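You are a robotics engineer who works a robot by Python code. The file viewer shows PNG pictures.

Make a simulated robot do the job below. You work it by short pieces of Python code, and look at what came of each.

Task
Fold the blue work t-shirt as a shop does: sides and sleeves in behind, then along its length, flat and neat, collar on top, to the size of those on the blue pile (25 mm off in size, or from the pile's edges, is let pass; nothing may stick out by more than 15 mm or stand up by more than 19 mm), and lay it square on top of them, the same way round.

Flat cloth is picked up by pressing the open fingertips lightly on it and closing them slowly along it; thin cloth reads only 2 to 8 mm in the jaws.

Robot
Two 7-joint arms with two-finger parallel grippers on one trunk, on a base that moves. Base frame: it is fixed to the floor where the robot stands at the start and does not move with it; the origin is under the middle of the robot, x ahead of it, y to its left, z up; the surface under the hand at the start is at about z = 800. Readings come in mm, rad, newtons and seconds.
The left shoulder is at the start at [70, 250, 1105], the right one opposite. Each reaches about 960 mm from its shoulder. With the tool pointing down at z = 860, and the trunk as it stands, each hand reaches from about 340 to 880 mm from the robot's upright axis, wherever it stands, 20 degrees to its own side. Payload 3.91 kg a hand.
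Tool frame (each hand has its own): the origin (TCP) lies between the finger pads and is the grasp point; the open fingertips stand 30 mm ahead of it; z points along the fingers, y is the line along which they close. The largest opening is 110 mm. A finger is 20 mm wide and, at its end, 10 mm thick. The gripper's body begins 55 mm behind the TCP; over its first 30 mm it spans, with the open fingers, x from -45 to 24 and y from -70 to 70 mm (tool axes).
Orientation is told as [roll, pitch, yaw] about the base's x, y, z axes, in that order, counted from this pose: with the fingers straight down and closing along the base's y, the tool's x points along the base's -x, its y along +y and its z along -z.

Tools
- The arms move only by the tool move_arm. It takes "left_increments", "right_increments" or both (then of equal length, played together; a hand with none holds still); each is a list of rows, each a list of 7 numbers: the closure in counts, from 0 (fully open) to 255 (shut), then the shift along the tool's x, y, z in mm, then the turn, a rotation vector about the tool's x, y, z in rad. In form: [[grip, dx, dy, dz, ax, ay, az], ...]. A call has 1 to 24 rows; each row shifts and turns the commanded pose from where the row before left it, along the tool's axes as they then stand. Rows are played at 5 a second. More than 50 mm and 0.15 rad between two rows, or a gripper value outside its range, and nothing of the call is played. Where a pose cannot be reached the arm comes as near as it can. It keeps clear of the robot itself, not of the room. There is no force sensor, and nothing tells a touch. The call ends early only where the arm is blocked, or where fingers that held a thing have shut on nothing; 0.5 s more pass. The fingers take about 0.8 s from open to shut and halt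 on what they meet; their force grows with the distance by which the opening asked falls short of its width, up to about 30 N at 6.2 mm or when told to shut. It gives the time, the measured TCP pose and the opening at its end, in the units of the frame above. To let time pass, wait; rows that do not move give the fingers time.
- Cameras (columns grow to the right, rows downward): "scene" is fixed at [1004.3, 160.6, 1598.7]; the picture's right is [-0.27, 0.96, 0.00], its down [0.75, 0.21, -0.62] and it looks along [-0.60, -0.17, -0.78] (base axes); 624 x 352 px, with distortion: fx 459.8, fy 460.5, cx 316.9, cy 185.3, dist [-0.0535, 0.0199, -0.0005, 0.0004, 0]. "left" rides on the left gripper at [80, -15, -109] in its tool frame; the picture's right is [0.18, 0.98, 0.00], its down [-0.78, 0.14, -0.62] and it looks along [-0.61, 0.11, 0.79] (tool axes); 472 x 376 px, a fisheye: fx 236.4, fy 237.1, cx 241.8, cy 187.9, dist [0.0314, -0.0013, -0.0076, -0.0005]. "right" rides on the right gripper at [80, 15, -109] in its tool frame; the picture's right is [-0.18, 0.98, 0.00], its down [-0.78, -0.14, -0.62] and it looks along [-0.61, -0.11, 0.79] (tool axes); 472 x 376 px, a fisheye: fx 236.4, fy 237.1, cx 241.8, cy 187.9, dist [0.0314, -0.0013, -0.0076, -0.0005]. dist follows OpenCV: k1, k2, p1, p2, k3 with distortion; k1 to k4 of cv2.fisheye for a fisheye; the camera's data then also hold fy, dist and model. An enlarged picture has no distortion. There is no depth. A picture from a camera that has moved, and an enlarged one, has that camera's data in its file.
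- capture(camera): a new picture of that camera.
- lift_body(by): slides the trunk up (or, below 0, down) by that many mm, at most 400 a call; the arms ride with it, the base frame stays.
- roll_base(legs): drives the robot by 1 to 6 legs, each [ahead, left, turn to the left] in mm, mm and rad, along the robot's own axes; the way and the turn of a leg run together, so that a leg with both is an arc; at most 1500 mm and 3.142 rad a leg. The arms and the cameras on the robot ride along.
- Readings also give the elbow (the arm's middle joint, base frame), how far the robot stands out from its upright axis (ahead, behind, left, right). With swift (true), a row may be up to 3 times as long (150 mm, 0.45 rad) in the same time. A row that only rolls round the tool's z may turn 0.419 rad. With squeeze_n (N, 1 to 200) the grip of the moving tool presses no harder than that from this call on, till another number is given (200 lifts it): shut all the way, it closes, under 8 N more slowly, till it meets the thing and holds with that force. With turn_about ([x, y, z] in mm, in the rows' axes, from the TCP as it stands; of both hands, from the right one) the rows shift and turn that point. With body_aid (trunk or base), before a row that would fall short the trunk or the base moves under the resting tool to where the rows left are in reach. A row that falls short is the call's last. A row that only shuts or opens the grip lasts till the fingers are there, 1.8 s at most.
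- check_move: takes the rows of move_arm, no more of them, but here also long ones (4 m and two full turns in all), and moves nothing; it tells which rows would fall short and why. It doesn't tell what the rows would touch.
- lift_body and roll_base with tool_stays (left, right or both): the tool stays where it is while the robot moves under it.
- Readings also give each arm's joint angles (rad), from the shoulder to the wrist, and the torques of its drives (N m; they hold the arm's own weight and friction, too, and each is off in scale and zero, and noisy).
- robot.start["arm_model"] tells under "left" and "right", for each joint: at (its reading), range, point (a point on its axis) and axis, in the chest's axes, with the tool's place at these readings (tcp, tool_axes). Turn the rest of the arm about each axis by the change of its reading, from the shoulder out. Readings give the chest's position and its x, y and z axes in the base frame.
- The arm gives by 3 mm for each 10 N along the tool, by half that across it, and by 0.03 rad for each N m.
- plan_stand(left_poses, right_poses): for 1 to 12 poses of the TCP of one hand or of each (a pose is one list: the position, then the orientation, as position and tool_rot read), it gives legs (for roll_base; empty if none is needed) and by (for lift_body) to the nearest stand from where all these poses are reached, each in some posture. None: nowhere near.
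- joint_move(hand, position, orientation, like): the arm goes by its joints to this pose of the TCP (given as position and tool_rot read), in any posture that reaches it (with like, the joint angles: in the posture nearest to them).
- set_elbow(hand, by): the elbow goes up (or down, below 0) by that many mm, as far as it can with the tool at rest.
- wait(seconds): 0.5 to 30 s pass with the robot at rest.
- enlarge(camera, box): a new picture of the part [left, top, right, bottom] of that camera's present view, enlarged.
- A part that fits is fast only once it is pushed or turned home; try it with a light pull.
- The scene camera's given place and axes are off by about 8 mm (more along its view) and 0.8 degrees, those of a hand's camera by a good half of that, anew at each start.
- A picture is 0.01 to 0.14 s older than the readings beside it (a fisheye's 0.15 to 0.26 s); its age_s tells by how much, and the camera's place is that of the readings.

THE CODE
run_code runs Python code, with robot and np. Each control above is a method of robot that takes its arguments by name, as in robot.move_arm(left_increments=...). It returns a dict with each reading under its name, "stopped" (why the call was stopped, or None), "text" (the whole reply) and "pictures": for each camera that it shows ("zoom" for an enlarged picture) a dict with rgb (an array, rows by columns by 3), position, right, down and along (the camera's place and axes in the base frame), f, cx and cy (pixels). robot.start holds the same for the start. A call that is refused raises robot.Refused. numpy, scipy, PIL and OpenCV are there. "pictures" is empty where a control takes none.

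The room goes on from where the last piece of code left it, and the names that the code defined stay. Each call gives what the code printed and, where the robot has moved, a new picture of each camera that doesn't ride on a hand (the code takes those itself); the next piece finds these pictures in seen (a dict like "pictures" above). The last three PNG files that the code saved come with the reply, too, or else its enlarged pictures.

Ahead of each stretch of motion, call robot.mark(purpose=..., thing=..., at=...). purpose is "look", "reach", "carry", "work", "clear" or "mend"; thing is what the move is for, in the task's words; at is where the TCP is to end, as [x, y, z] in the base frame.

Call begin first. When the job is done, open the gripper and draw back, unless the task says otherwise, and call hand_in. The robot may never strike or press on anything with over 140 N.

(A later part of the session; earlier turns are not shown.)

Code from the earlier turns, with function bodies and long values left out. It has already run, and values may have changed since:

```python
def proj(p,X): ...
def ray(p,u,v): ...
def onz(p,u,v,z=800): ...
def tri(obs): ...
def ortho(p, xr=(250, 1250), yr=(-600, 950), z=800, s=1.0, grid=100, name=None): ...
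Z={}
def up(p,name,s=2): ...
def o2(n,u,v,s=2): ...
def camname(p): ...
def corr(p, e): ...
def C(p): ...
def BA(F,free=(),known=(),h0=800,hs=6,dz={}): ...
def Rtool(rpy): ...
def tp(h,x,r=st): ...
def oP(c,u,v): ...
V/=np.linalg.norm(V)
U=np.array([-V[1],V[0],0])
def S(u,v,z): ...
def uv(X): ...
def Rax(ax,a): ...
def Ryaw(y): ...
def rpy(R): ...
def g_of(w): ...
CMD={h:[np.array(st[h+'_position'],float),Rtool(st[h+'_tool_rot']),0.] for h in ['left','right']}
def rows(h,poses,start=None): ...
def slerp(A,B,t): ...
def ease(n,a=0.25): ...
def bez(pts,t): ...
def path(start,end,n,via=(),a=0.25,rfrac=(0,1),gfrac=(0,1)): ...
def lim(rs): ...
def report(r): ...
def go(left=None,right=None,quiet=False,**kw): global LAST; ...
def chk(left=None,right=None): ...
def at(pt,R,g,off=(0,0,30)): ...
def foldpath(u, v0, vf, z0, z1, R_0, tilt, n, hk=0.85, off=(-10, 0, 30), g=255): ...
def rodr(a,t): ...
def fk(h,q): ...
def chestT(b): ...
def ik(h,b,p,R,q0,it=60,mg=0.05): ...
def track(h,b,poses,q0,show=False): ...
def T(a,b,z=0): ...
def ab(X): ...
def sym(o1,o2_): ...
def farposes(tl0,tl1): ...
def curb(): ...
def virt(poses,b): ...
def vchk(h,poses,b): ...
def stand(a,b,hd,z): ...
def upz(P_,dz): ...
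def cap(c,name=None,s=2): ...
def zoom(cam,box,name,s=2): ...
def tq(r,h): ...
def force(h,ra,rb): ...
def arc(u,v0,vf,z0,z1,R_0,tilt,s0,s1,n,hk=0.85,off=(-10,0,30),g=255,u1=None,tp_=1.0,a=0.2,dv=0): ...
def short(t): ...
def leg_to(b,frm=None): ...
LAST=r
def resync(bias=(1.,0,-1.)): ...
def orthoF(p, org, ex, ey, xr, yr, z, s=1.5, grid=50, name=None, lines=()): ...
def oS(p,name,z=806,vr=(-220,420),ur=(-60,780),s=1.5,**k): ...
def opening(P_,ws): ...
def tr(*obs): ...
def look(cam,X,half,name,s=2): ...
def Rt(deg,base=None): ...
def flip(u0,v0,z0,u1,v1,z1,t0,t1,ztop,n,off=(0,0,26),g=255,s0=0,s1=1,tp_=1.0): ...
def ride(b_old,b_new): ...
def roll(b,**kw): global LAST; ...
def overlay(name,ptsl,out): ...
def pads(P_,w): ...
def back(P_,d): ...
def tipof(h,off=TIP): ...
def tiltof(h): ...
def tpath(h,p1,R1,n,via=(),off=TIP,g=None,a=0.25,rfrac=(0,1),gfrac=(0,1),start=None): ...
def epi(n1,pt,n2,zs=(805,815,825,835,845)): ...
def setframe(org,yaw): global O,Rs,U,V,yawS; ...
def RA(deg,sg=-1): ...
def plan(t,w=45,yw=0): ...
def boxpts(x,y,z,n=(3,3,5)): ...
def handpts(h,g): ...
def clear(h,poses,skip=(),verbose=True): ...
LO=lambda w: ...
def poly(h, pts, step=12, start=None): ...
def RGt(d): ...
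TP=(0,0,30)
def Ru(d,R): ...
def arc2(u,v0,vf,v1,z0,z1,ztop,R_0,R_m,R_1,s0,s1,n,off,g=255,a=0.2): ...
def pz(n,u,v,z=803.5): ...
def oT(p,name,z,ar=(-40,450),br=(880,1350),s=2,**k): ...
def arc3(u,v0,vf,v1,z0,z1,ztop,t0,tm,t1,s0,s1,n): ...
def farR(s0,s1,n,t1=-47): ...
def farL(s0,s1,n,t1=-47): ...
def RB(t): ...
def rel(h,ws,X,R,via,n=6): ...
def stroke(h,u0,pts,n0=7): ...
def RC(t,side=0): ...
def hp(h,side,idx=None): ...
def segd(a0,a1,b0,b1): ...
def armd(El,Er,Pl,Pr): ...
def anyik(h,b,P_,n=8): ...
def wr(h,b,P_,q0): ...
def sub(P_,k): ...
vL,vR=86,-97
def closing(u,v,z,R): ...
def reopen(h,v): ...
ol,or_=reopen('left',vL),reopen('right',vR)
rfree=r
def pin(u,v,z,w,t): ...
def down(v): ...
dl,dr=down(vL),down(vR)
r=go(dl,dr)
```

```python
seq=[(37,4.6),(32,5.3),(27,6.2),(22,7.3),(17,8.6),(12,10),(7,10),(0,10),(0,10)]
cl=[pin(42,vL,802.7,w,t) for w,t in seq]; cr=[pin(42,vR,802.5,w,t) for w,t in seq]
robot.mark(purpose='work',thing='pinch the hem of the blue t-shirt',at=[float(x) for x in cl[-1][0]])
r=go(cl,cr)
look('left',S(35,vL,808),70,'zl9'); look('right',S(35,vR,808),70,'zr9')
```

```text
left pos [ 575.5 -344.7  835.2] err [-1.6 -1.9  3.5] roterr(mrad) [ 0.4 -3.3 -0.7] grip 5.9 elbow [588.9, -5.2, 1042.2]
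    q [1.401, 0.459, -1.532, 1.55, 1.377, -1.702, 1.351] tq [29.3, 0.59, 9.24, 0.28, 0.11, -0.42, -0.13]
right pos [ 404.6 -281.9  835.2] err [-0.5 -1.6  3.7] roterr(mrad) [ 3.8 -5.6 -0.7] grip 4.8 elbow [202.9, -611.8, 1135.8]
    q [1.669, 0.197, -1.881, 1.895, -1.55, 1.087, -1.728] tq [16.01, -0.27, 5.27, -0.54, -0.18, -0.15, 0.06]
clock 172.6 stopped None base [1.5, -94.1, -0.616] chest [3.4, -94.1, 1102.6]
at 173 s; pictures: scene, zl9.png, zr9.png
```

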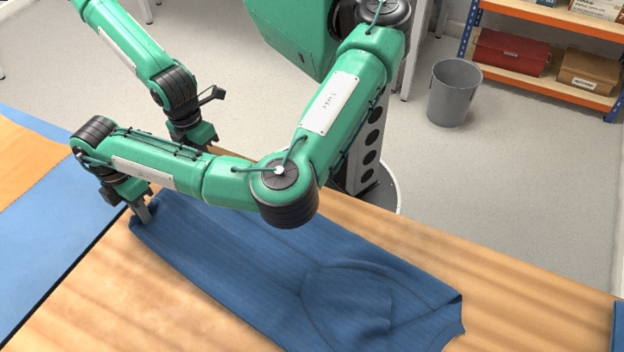

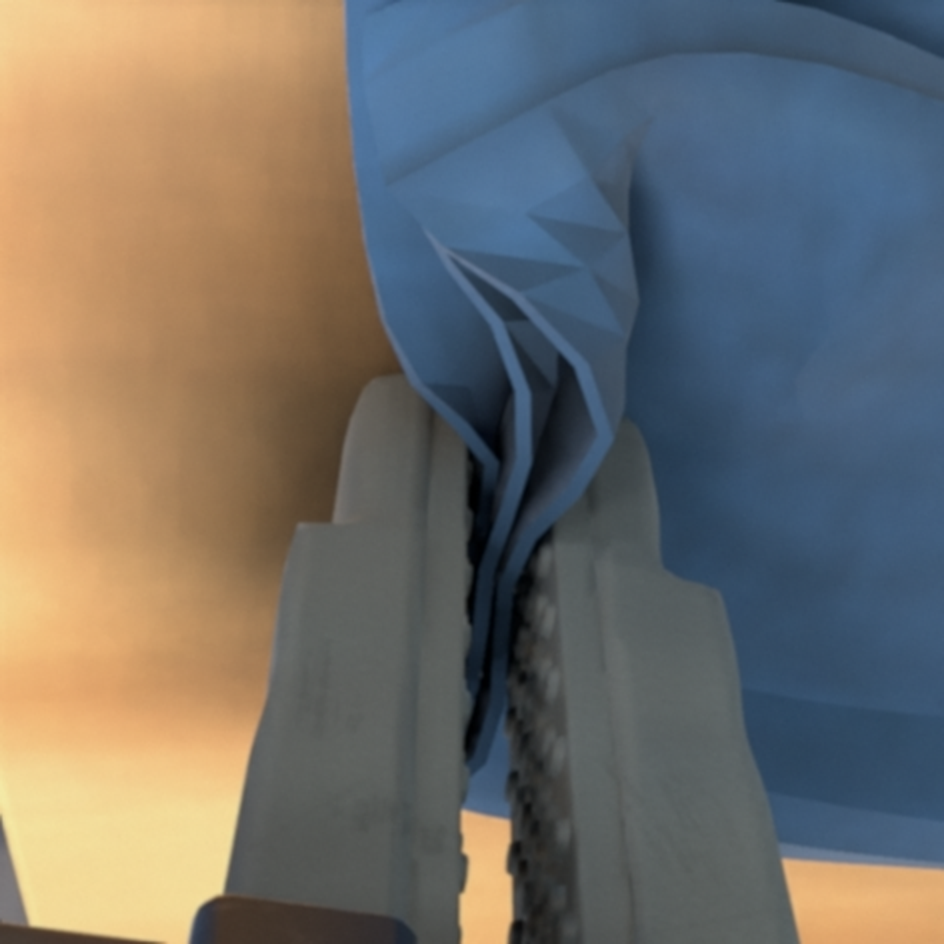

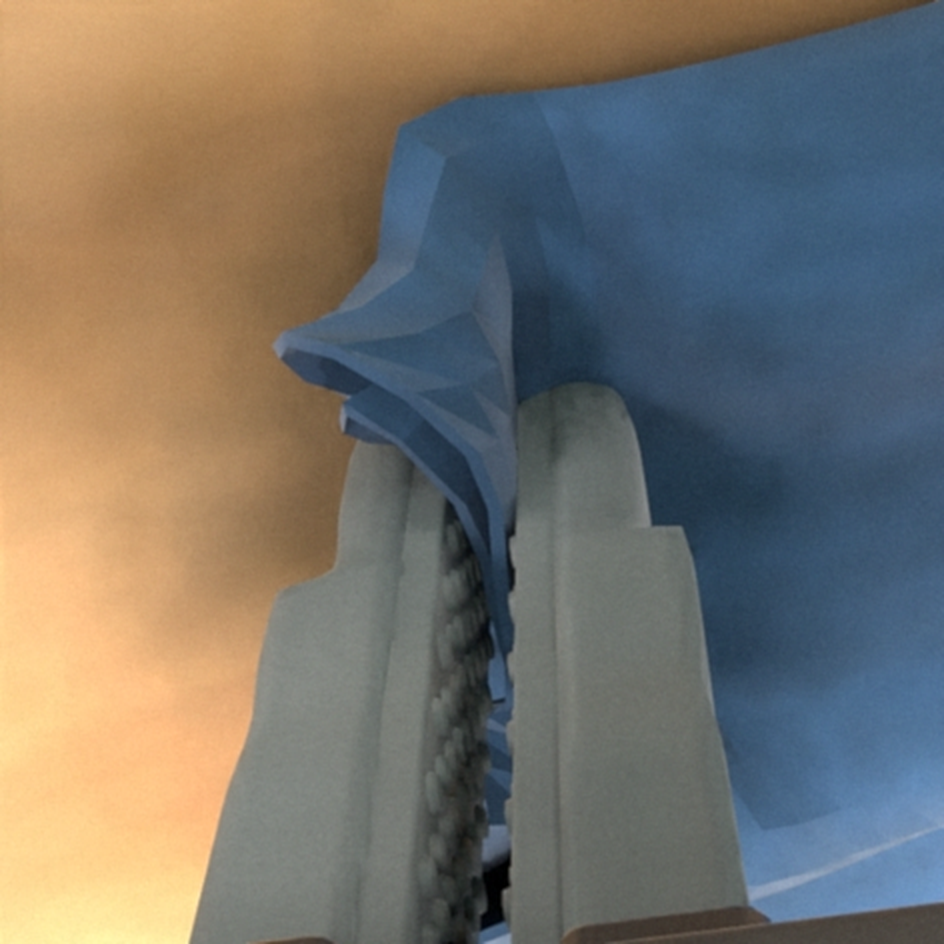

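```python
def cat(h,c=60): 
    L=np.sqrt(h*h+2*h*c); return L-c*np.arcsinh(L/c)
hs=255*ease(16,.3)
pl=[];pr=[]
for h_ in hs:
    u=39+cat(h_); t=10-12*h_/255; sp=min(1,max(0,(h_-3)/70))
    pl.append(at(S(u,vL+16*sp-4*h_/255,803.5+h_),RC(t),255,TP)); pr.append(at(S(u,vR-1*sp-4*h_/255,803.5+h_),RC(t),255,TP))
print(lim(rows('left',pl))); c=chk(pl,pr)
if 'every row' in c['text']:
    robot.mark(purpose='work',thing='fold the blue t-shirt along its length',at=[float(x) for x in pl[-1][0]])
    r=go(pl,pr); cap('left','l40'); cap('right','r40'); cap('scene','s40')
```

```text
(np.float64(26.2), np.float64(0.017))
every row is in reach
left pos [ 647.6 -182.6 1089.7] err [-0.5 -0.1  1.2] roterr(mrad) [-0.1  0.  -0.7] grip 3.5 elbow [583.9, 170.0, 1165.0]
    q [1.798, 0.895, -1.41, 1.698, 1.773, -1.852, 1.108] tq [26.49, -2.13, 11.47, -2.01, 0.04, -0.15, -0.14]
right pos [ 460.3 -114.1 1088.9] err [0.2 0.1 0.4] roterr(mrad) [ 1.1 -2.5 -0.7] grip 4.6 elbow [263.1, -423.1, 1279.1]
    q [2.054, -0.279, -1.538, 1.398, -1.107, 1.583, -1.724] tq [14.78, 6.45, 6.63, -5.05, 0.08, 0.13, 0.04]
clock 176.3 stopped None base [1.5, -94.1, -0.616] chest [4.8, -92.4, 1102.3]
at 177 s; pictures: scene, l40.png, r40.png, s40.png
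```

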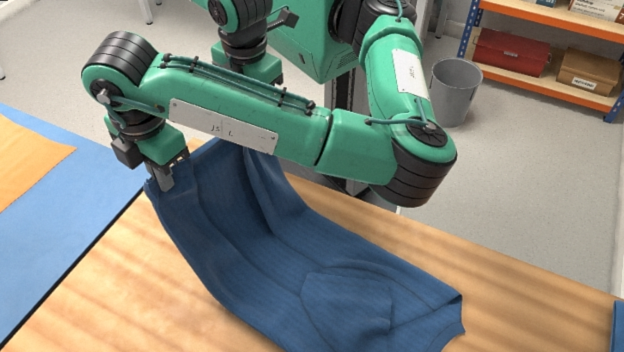

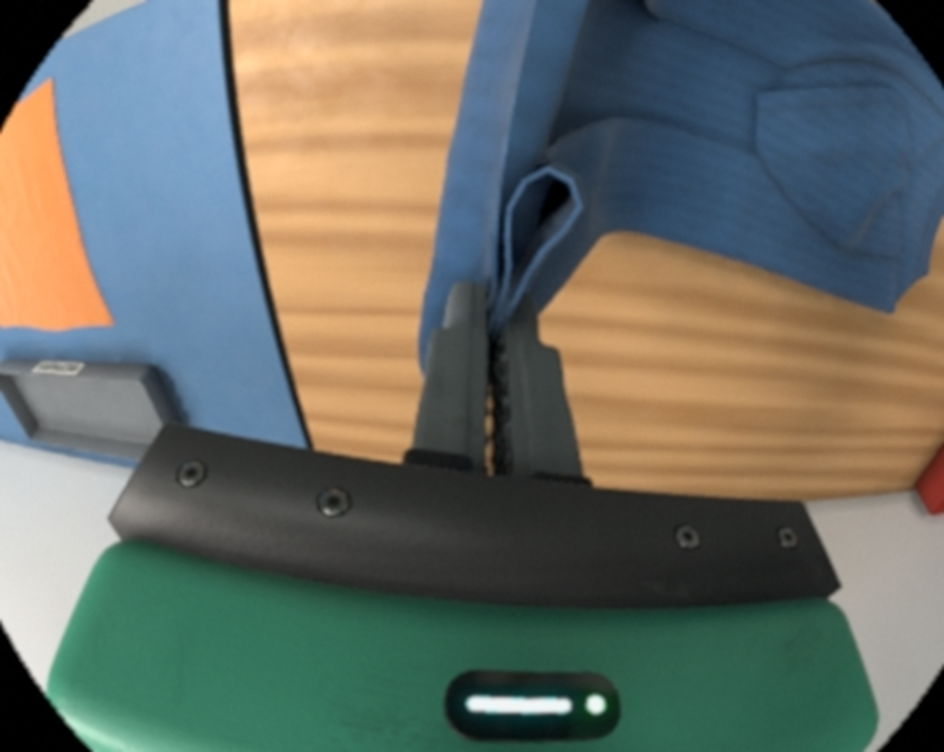

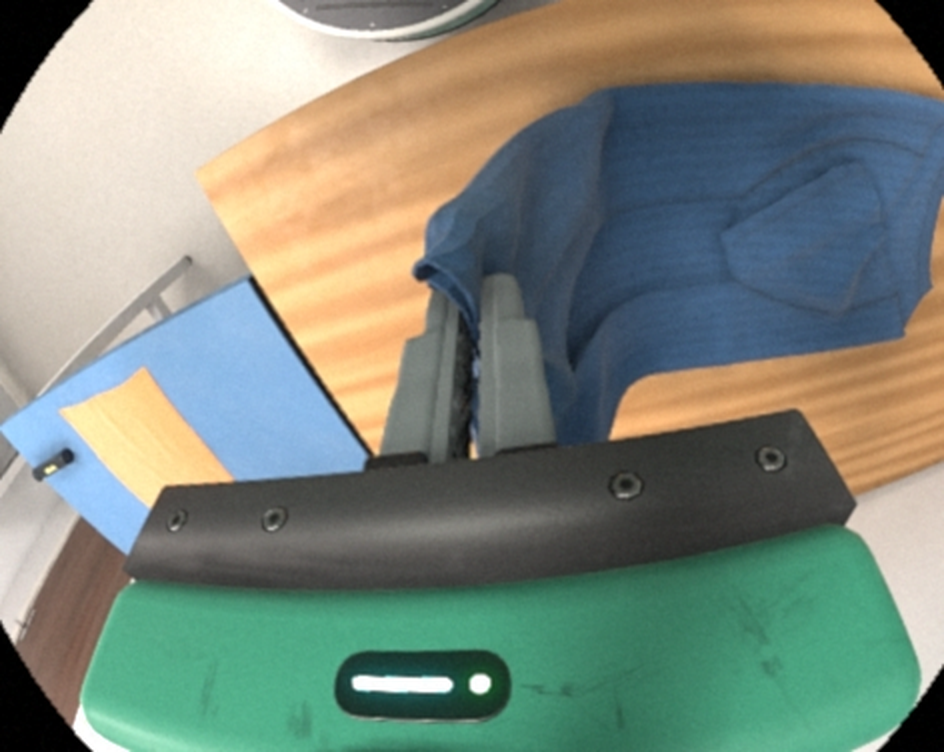

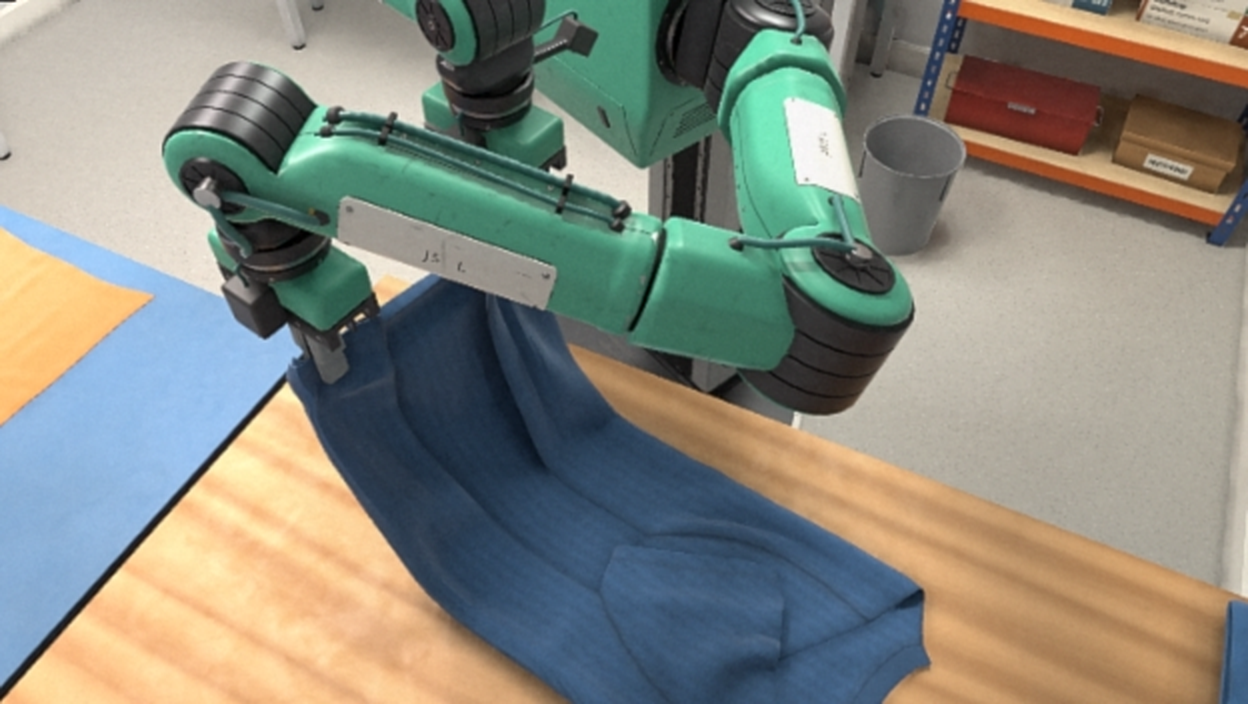

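```python
zoom('left',[180,0,340,200],'zl10'); zoom('right',[180,30,340,230],'zr10'); zoom('scene',[130,130,350,330],'zs10');
```

```text
at 177 s; pictures: zl10.png, zr10.png, zs10.png
```

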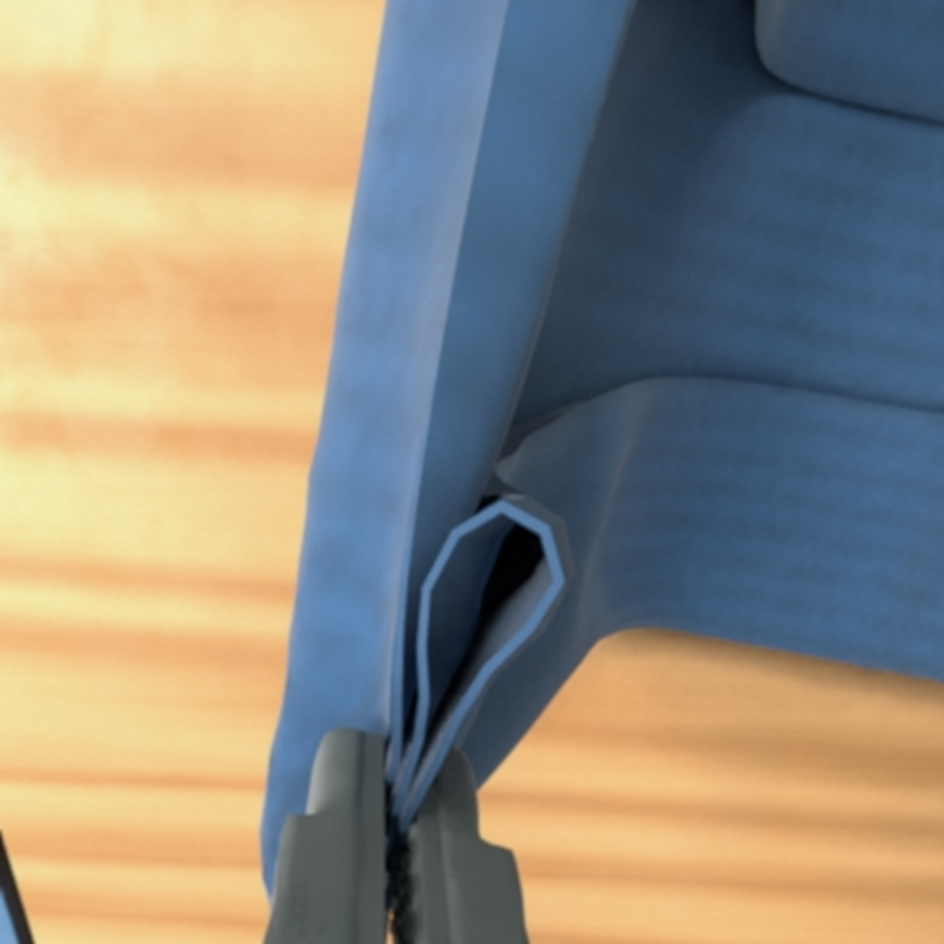

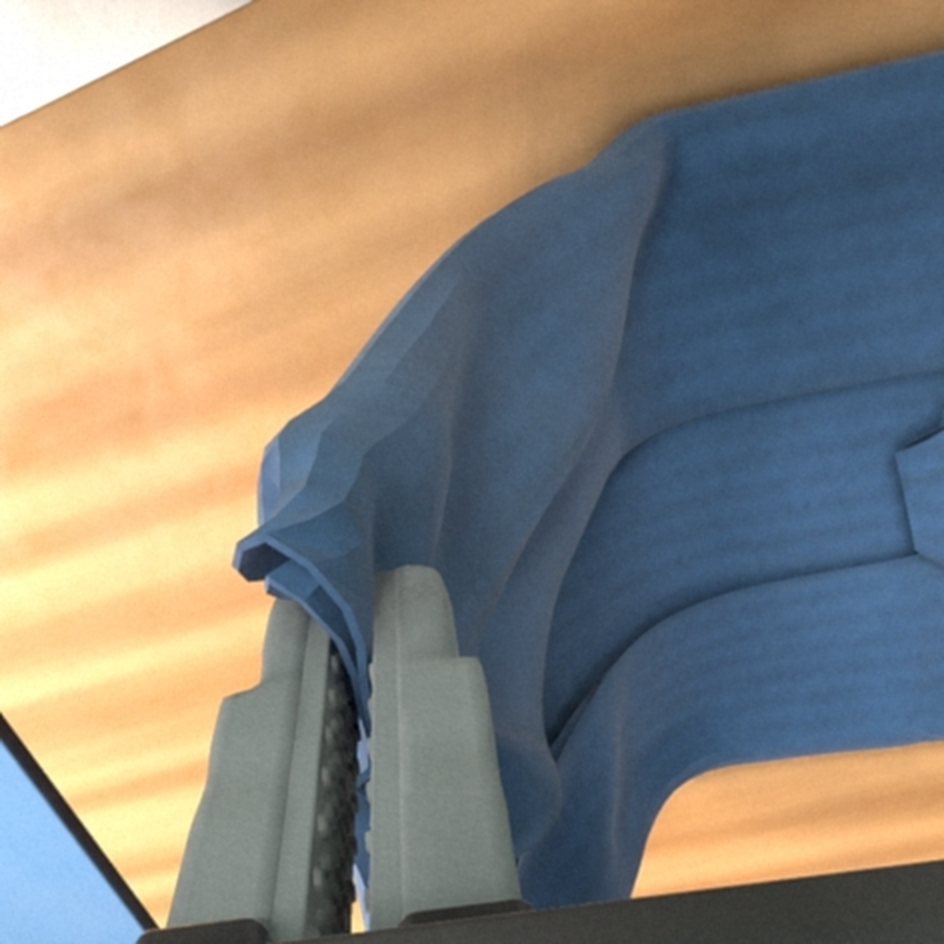

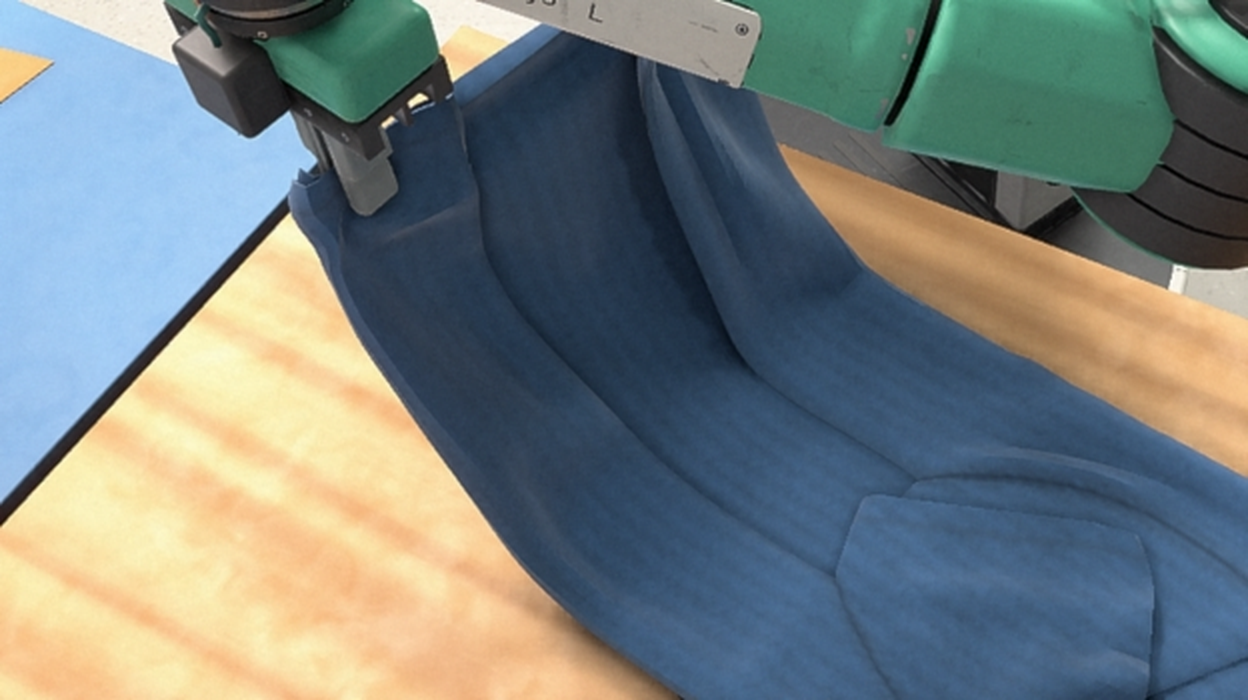

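```python
print(uv(tipof('left',TP)),uv(tipof('right',TP)))
def desc(v0,v1,n,u0=414,h0=255,u1=600,h1=45,t0=-2,t1=-45,c=35):
    out=[]
    f=lambda h: -cat(h,c)
    for e in ease(n,.3):
        h_=h0+(h1-h0)*e; s=(f(h_)-f(h0))/(f(h1)-f(h0))
        out.append(at(S(u0+(u1-u0)*s,v0+(v1-v0)*s,803.5+h_),RC(t0+(t1-t0)*s),255,TP))
    return out
DL=[at(S(414,94,1058.5),RC(-2),255,TP)]+desc(94,88,8)+[at(S(640,88,825),RC(-52),255,TP),at(S(690,88,850),RC(-45),255,TP)]
DR=[at(S(414,-106,1058.5),RC(-2),255,TP)]+desc(-106,-112,8)+[at(S(640,-112,825),RC(-52),255,TP),at(S(690,-112,850),RC(-45),255,TP)]
qL=np.array(LAST['left_joint angles']); qR=np.array(LAST['right_joint angles'])
for st in [(-290,720,-20),(-280,740,-20),(-280,700,-15),(-280,760,-22),(-280,660,-10),(-280,700,-10)]:
    b=stand(*st,1103)
    w,q,E=track('left',b,DL,qL); w2,q2,E2=track('right',b,DR,qR)
    print(st,short(vchk('left',DL,b)),'|',short(vchk('right',DR,b)),round(w),round(w2),'elbow b max',max(ab(e[3])[1] for e in E).round(),armd(E,E2,DL,DR).min().round())
```

```text
[ 207.7   98.  1058.5] [ 207.7 -102.  1058.5]
(-290, 720, -20)  row 1, 2, 3, 4, 5, 6 (row 1: the arm would meet the other arm; short by 22 | ok 0 3 elbow b max 1139.0 132.0
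(-280, 740, -20)  row 1, 2, 3, 4, 5, 6 (row 1: the arm would meet the other arm; short by 25 | ok 2 0 elbow b max 1155.0 139.0
(-280, 700, -15)  row 1, 2, 3, 4, 5, 6, 7 (row 1: the arm would meet the other arm; short by | ok 1 0 elbow b max 1134.0 127.0
(-280, 760, -22)  row 1, 2, 3, 4, 5, 6, 7 (row 1: the arm would meet the other arm; short by | ok 6 0 elbow b max 1163.0 145.0
(-280, 660, -10)  row 1, 2, 3, 4, 5, 6, 7, 8, 9 (row 1: the arm would meet the other arm; sh | ok 2 0 elbow b max 1109.0 111.0
(-280, 700, -10)  row 1, 2, 3, 4, 5, 6, 7, 8, 9 (row 1: the arm would meet the other arm; sh | ok 64 0 elbow b max 1126.0 124.0
at 177 s; pictures: scene
```

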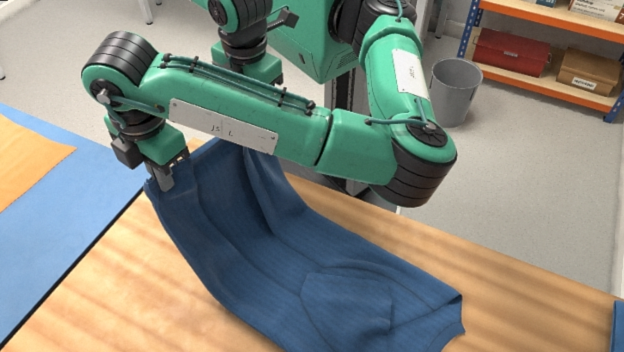

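```python
def vchk2(L,R_,b,n=4):
    Lv,Rv=virt(L,b),virt(R_,b)
    Lv=path(CMD['left'],Lv[0],n,a=1e-3)+Lv[1:]; Rv=path(CMD['right'],Rv[0],n,a=1e-3)+Rv[1:]
    return robot.check_move(left_increments=rows('left',Lv),right_increments=rows('right',Rv))['text']
for st in [(-290,720,-20),(-280,740,-20),(-280,700,-15),(-280,760,-22),(-280,790,-27),(-260,800,-30)]:
    b=stand(*st,1103); print(st,vchk2(DL,DR,b)[:400])
    w,q,E=track('left',b,DL,qL); w2,q2,E2=track('right',b,DR,qR); print('   ',armd(E,E2,DL,DR).round())
```

```text
(-290, 720, -20) every row is in reach
    [159. 166. 171. 173. 172. 168. 161. 153. 149. 133. 132.]
(-280, 740, -20) every row is in reach
    [158. 165. 171. 175. 174. 172. 167. 161. 158. 143. 139.]
(-280, 700, -15) every row is in reach
    [156. 162. 168. 170. 169. 165. 158. 150. 146. 131. 127.]
(-280, 760, -22) every row is in reach
    [160. 165. 172. 176. 176. 174. 170. 165. 163. 148. 145.]
(-280, 790, -27) every row is in reach
    [158. 169. 177. 181. 182. 179. 175. 170. 168. 155. 153.]
(-260, 800, -30) every row is in reach
    [174. 179. 186. 189. 189. 187. 182. 178. 176. 167. 164.]
at 177 s; pictures: scene
```

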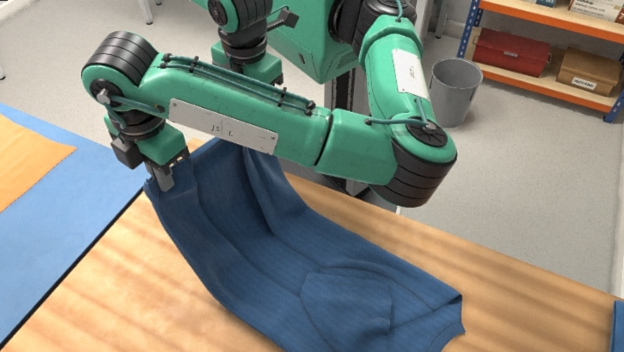

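```python
EL=[at(S(600,88,930),RC(-25),255,TP),at(S(400,88,900),RC(0),255,TP),at(S(335,88,808),RC(6),255,TP),at(S(350,88,808),RC(12),255,TP)]
ER=[at(S(600,-112,930),RC(-25),255,TP),at(S(400,-112,900),RC(0),255,TP),at(S(335,-112,808),RC(6),255,TP),at(S(350,-112,808),RC(12),255,TP)]
for st in [(-260,680,-20),(-240,680,-22),(-260,720,-27),(-240,740,-30),(-260,760,-32),(-240,780,-35),(-240,740,-35),(-220,760,-35)]:
    b=stand(*st,1103); print(st,vchk2(DL+EL,DR+ER,b)[:330])
```

```text
(-260, 680, -20) left hand would fall short: row 17, 18 (row 17: joint 2 at its end (1 is at the shoulder); short by 9.0 mm and 0.0 rad; no clear posture reaches the last pose from here; it does with the base 100.0 mm ahead and 0.0 to the left; it does with the tool turned by [-0.14, -0.209, -0.052] rad about the base axes; with body_aid the rob
(-240, 680, -22) right hand would fall short: row 14 (row 14: joint 2, 6 at its end (1 is at the shoulder); short by 57.0 mm and 0.122 rad; another posture of the arm reaches the last pose; with body_aid the robot looks for a place from which the rows are in reach)
(-260, 720, -27) right hand would fall short: row 14 (row 14: joint 2, 6 at its end (1 is at the shoulder); short by 57.0 mm and 0.122 rad; another posture of the arm reaches the last pose; with body_aid the robot looks for a place from which the rows are in reach)
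(-240, 740, -30) right hand would fall short: row 14 (row 14: joint 2, 6 at its end (1 is at the shoulder); short by 48.0 mm and 0.105 rad; another posture of the arm reaches the last pose; with body_aid the robot looks for a place from which the rows are in reach)
(-260, 760, -32) left hand would fall short: row 18 (row 18: joint 2 at its end (1 is at the shoulder); short by 9.0 mm and 0.087 rad; no clear posture reaches the last pose from here; it does with the base 100.0 mm ahead and 0.0 to the left; it does with the tool turned by [-0.244, -0.087, -0.035] rad about the base axes; with body_aid the robo
(-240, 780, -35) right hand would fall short: row 14 (row 14: joint 2, 6 at its end (1 is at the shoulder); short by 38.0 mm and 0.087 rad; another posture of the arm reaches the last pose; with body_aid the robot looks for a place from which the rows are in reach)
(-240, 740, -35) right hand would fall short: row 13, 14 (row 13: joint 2, 6 at its end (1 is at the shoulder); short by 24.0 mm and 0.052 rad; another posture of the arm reaches the last pose; with body_aid the robot looks for a place from which the rows are in reach)
(-220, 760, -35) right hand would fall short: row 13, 14 (row 13: joint 2, 6 at its end (1 is at the shoulder); short by 9.0 mm and 0.017 rad; another posture of the arm reaches the last pose; with body_aid the robot looks for a place from which the rows are in reach)
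at 177 s; pictures: scene
```

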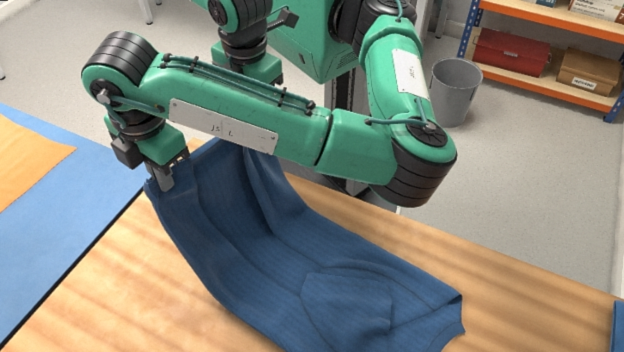

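```python
b2=stand(-290,755,-25,1103); t=vchk2(DL,DR,b2); print(t)
c0=curb(); d=206*U-4*V
b1=(c0[0]+d[0],c0[1]+d[1],c0[2],c0[3])
if 'every row' in t:
    robot.mark(purpose='work',thing='fold the blue t-shirt along its length',at=[float(x) for x in CMD['left'][0]+d])
    r=roll(b1); print(uv(tipof('left',TP)),uv(tipof('right',TP)))
    cap('left','l41'); cap('right','r41'); cap('scene','s41')
```

```text
every row is in reach
left pos [ 710.3   10.1 1089.3] err [-2.2 -6.2  0.8] roterr(mrad) [ 1.8 -0.6 -6.7] grip 3.5 elbow [647.0, 364.1, 1165.1]
    q [1.796, 0.895, -1.41, 1.698, 1.773, -1.852, 1.108] tq [27.62, -1.91, 11.42, -1.81, 0.07, -0.19, -0.15]
right pos [ 522.9   79.1 1088.7] err [-1.2 -4.3  0.2] roterr(mrad) [ 1.1 -2.5 -6.7] grip 4.6 elbow [325.9, -230.0, 1279.0]
    q [2.054, -0.279, -1.538, 1.398, -1.107, 1.581, -1.724] tq [14.5, 6.42, 6.5, -5.1, 0.09, 0.01, 0.1]
clock 178.9 stopped None base [65.4, 100.8, -0.61] chest [67.9, 100.8, 1102.1]
stand [-329.4  404. ] -34.95042550298022
[ 416.5   90.7 1058.5] [ 415.3 -109.3 1058.5]
at 180 s; pictures: scene, l41.png, r41.png, s41.png
```

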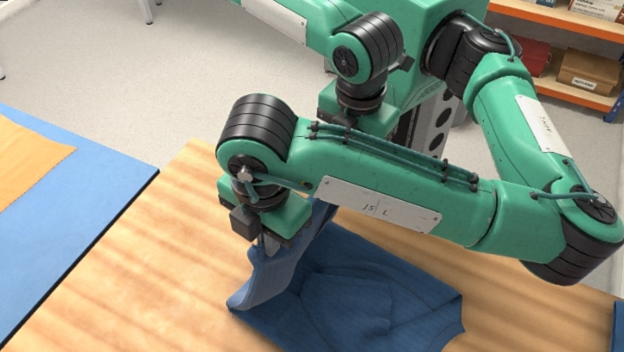

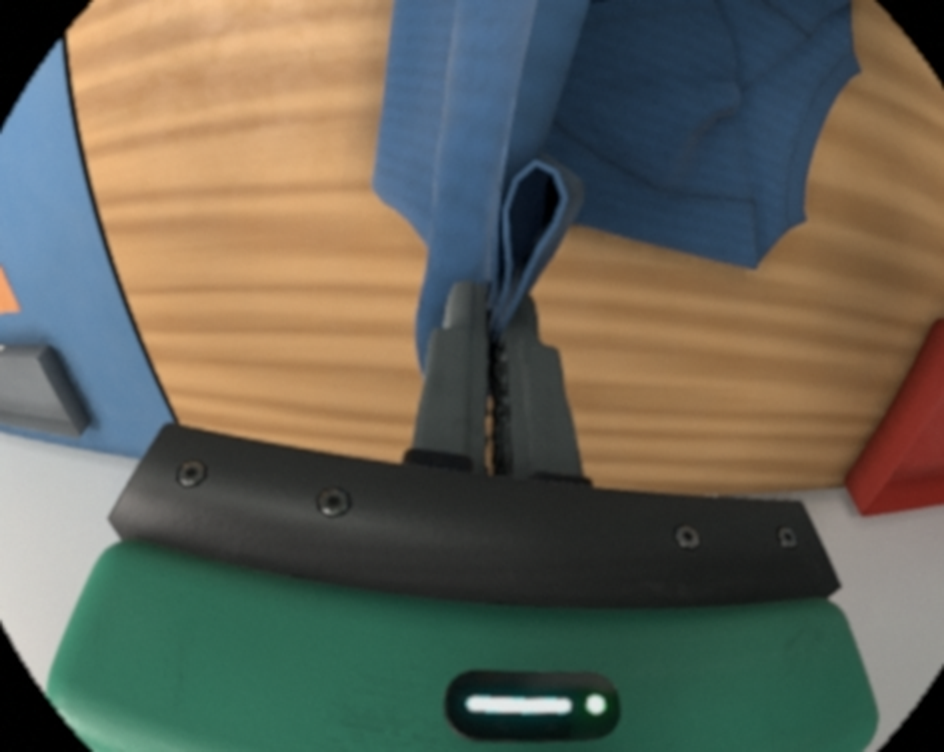

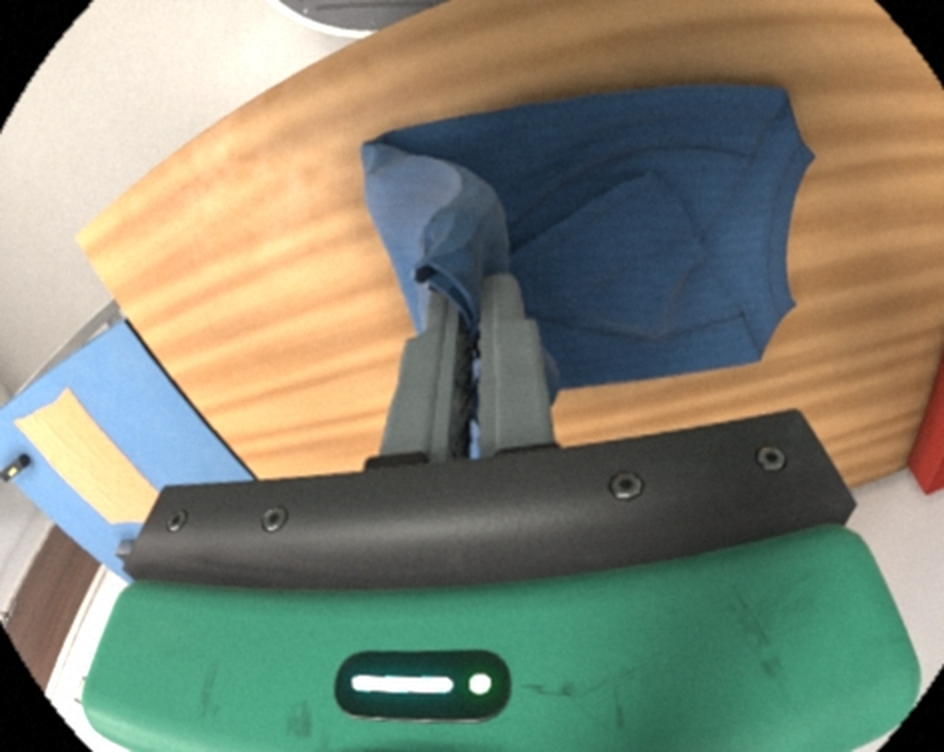

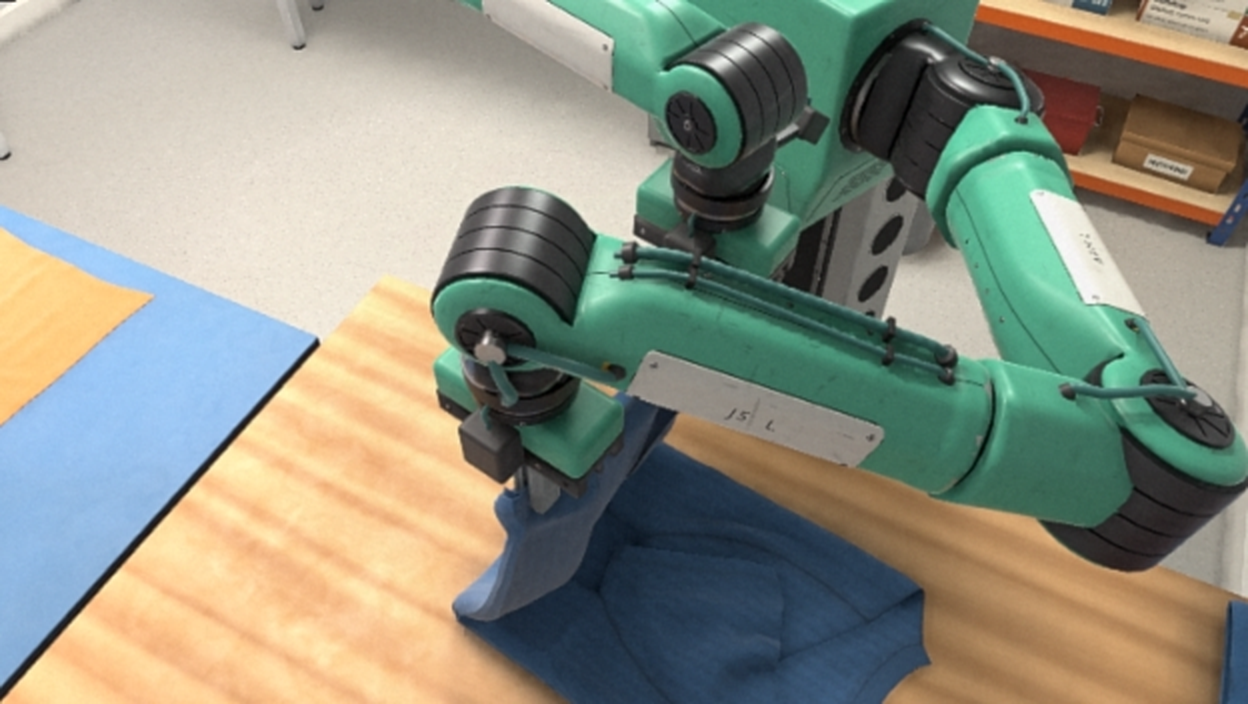

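```python
print('far shoulder',tr(o2('l41',756,267),o2('r41',762,360)))
print('far neck',tr(o2('l41',806,220),o2('r41',796,305)))
print('near neck',tr(o2('l41',860,70),o2('r41',815,157),o2('s41',930,663)))
print('near shoulder',tr(o2('r41',786,92),o2('s41',923,590)))
print('fold near',pz('r41',362,148,815),'fold far',tr(o2('l41',374,188),o2('s41',453,608)))
robot.mark(purpose='work',thing='fold the blue t-shirt along its length',at=[float(x) for x in CMD['left'][0]])
r=roll(b2,tool_stays='both'); resync((0,0,-0.8)); print(uv(tipof('left',TP)),uv(tipof('right',TP)))
cap('left','l42'); cap('right','r42');
```

```text
far shoulder (array([659. , 124.7, 814.6]), array([1.3, 1.3]))
far neck (array([695.2,  67. , 804.8]), array([0.4, 0.4]))
near neck (array([694.3, -86.1, 803.5]), array([1.3, 0.8, 1. ]))
near shoulder (array([ 657.9, -144.1,  811.2]), array([1.1, 1.1]))
fold near [ 309.9 -133.7  815. ] fold far (array([315.7, 130.8, 823. ]), array([0.1, 0.1]))
left pos [ 704.3    1.8 1089.3] err [ -8.2 -14.5   0.8] roterr(mrad) [  3.7  -1.3 -11.7] grip 3.5 elbow [607.0, 360.1, 1197.9]
    q [1.817, -0.274, -1.443, 0.62, 1.677, -1.766, 1.009] tq [33.98, 2.67, 5.63, -0.95, 0.08, -0.13, -0.07]
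right pos [ 517.3   70.7 1088.3] err [ -6.8 -12.7  -0.2] roterr(mrad) [ 5.8 -4.2 -6.7] grip 4.6 elbow [249.0, -174.0, 1235.1]
    q [2.026, 0.766, -1.62, 2.007, -1.176, 1.698, -1.979] tq [15.0, -3.65, 6.47, -4.25, 0.01, 0.0, 0.05]
clock 187.6 stopped None base [162.5, 432.2, -0.44] chest [162.7, 431.5, 1102.6]
stand [-291.   747.2] -25.21014298575622
[ 400.2   87.9 1058.5] [ 401.2 -111.3 1057.5]
at 188 s; pictures: scene, l42.png, r42.png
```

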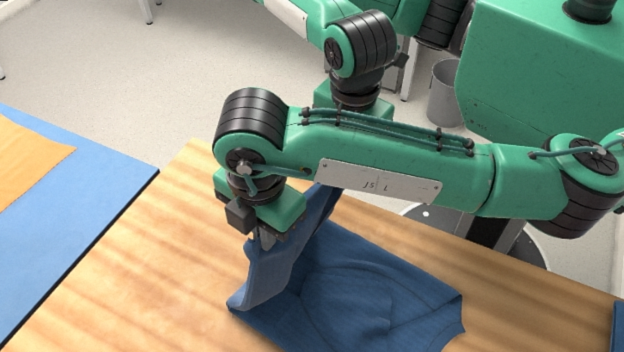

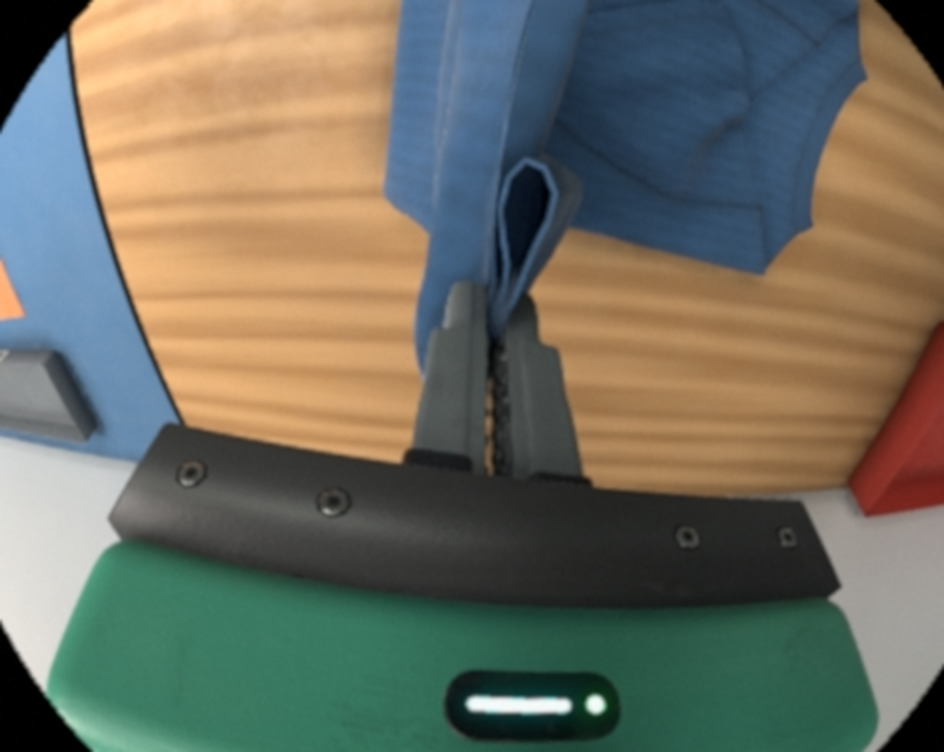

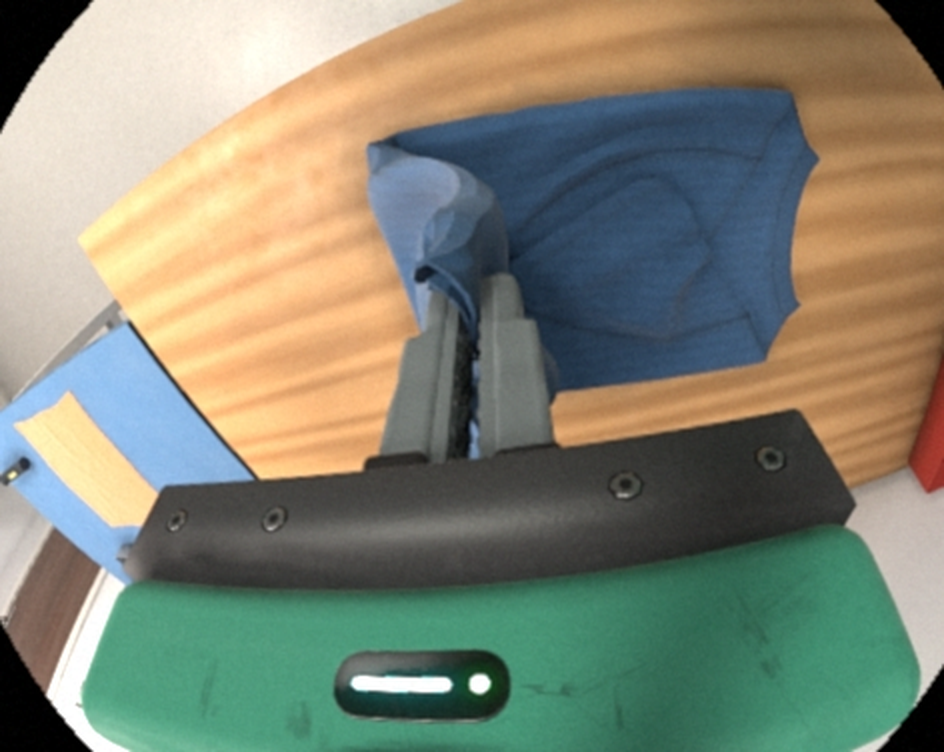

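```python
print('far neck',tr(o2('l42',812,226),o2('r42',800,304)),'near neck',tr(o2('l42',866,78),o2('r42',819,159)))
pl=desc(88,89,16,u0=400.5,u1=597,h1=55,t0=-2,t1=-42); pr=desc(-111.5,-111,16,u0=401,u1=597,h1=55,t0=-2,t1=-42)
print(lim(rows('left',pl)),lim(rows('right',pr))); clear('left',pl); clear('right',pr); c=chk(pl,pr)
if 'every row' in c['text']:
    robot.mark(purpose='work',thing='fold the blue t-shirt along its length',at=[float(x) for x in pl[-1][0]])
    r=go(pl,pr); cap('left','l43'); cap('right','r43'); zoom('scene',[190,190,490,352],'s43')
```

```text
far neck (array([697.2,  69.2, 799.9]), array([1.3, 1.3])) near neck (array([695. , -84.4, 800.1]), array([0.9, 0.9]))
(np.float64(24.6), np.float64(0.059)) (np.float64(24.6), np.float64(0.059))
left clear: {}
right clear: {}
every row is in reach
left pos [779.3 206.4 880.9] err [0.3 2.  0.1] roterr(mrad) [-1.2  2.5 -0.7] grip 3.5 elbow [711.0, 678.9, 991.0]
    q [1.222, 0.588, -1.248, 1.538, 1.714, -1.079, 0.887] tq [32.5, 0.66, 12.65, 1.61, 0.35, 0.11, -0.11]
right pos [591.6 274.6 880.9] err [0.6 1.9 0.1] roterr(mrad) [-3.8 -1.8 -4.7] grip 4.4 elbow [496.0, 93.9, 1194.0]
    q [1.829, -0.171, -2.025, 1.607, -1.314, 1.815, -1.574] tq [17.9, 2.67, 5.75, -2.72, 0.0, 0.61, 0.11]
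clock 191.3 stopped None base [162.5, 432.1, -0.44] chest [164.2, 434.7, 1102.7]
at 192 s; pictures: scene, l43.png, r43.png, s43.png
```

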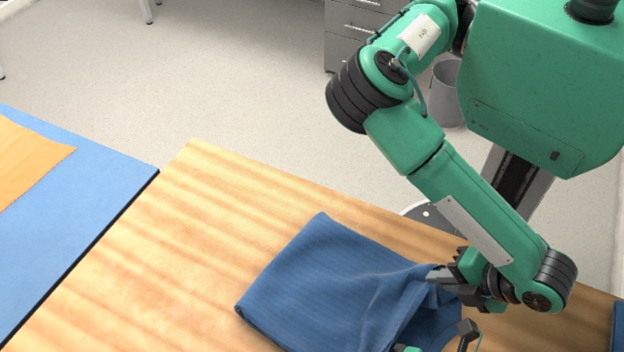

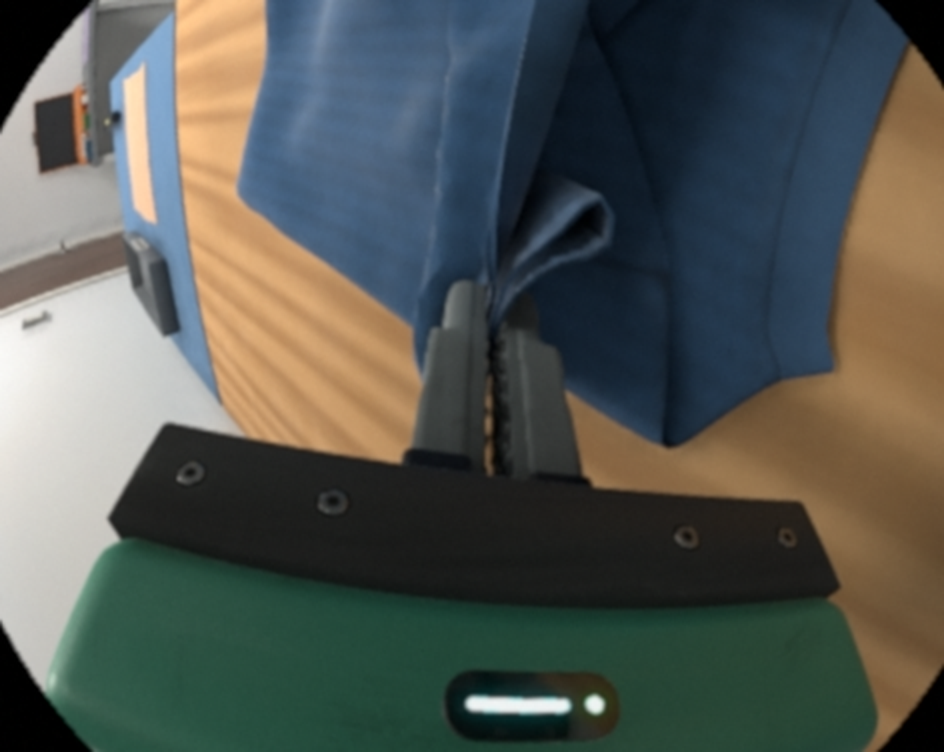

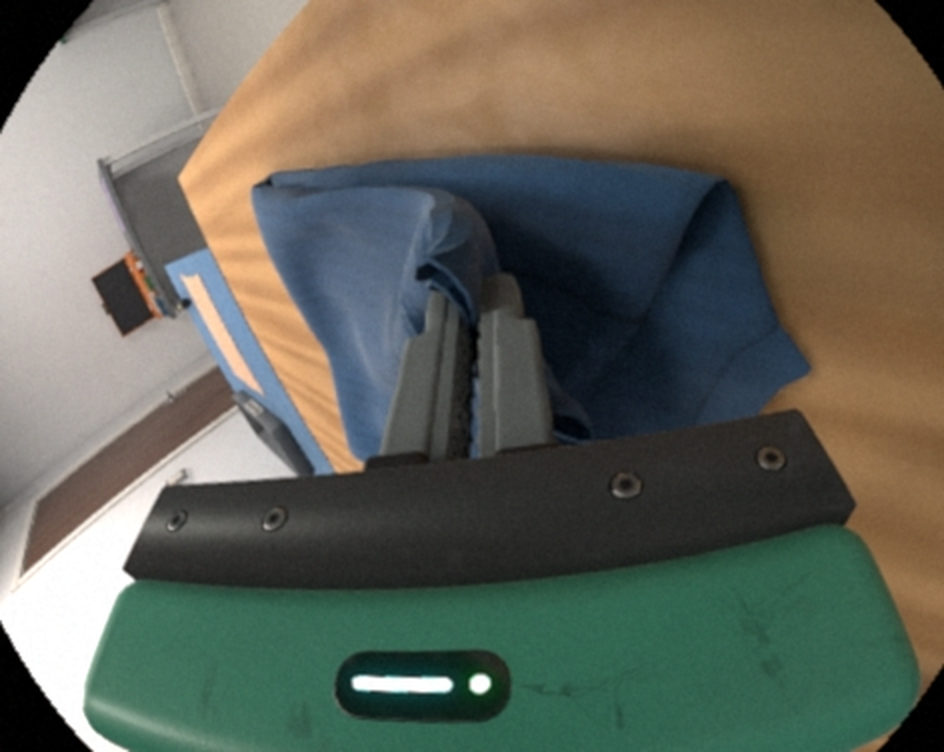

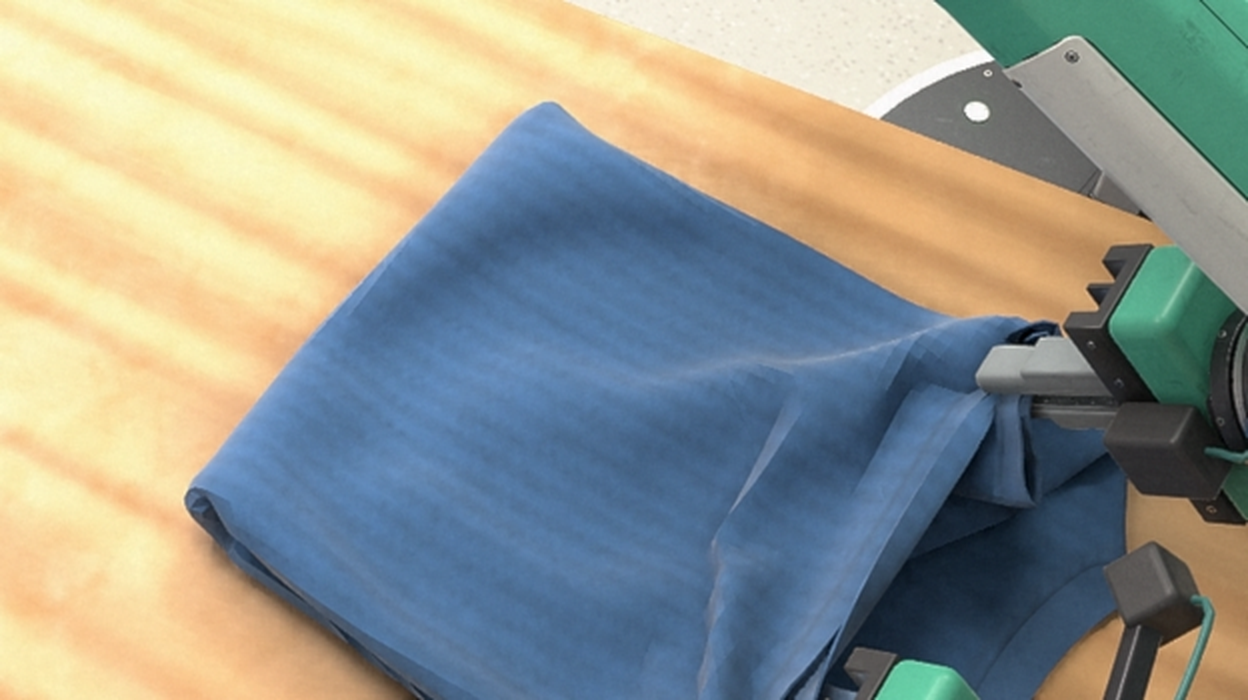

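```python
print('fold near',tr(o2('r43',253,188),o2('s43',545,102)),'fold far',tr(o2('l43',239,192),o2('s43',187,495)))
oS(Z['s43'],'o43.png',z=812,vr=(-220,200),ur=(250,780),s=2)
zoom('scene',[350,240,470,352],'s43b'); zoom('right',[170,80,330,240],'r43b');
```

```text
fold near (array([ 337.8, -137.6,  825.4]), array([1.2, 1.2])) fold far (array([336.9, 128.4, 837.4]), array([1.4, 1.4]))
at 192 s; pictures: o43.png, s43b.png, r43b.png
```

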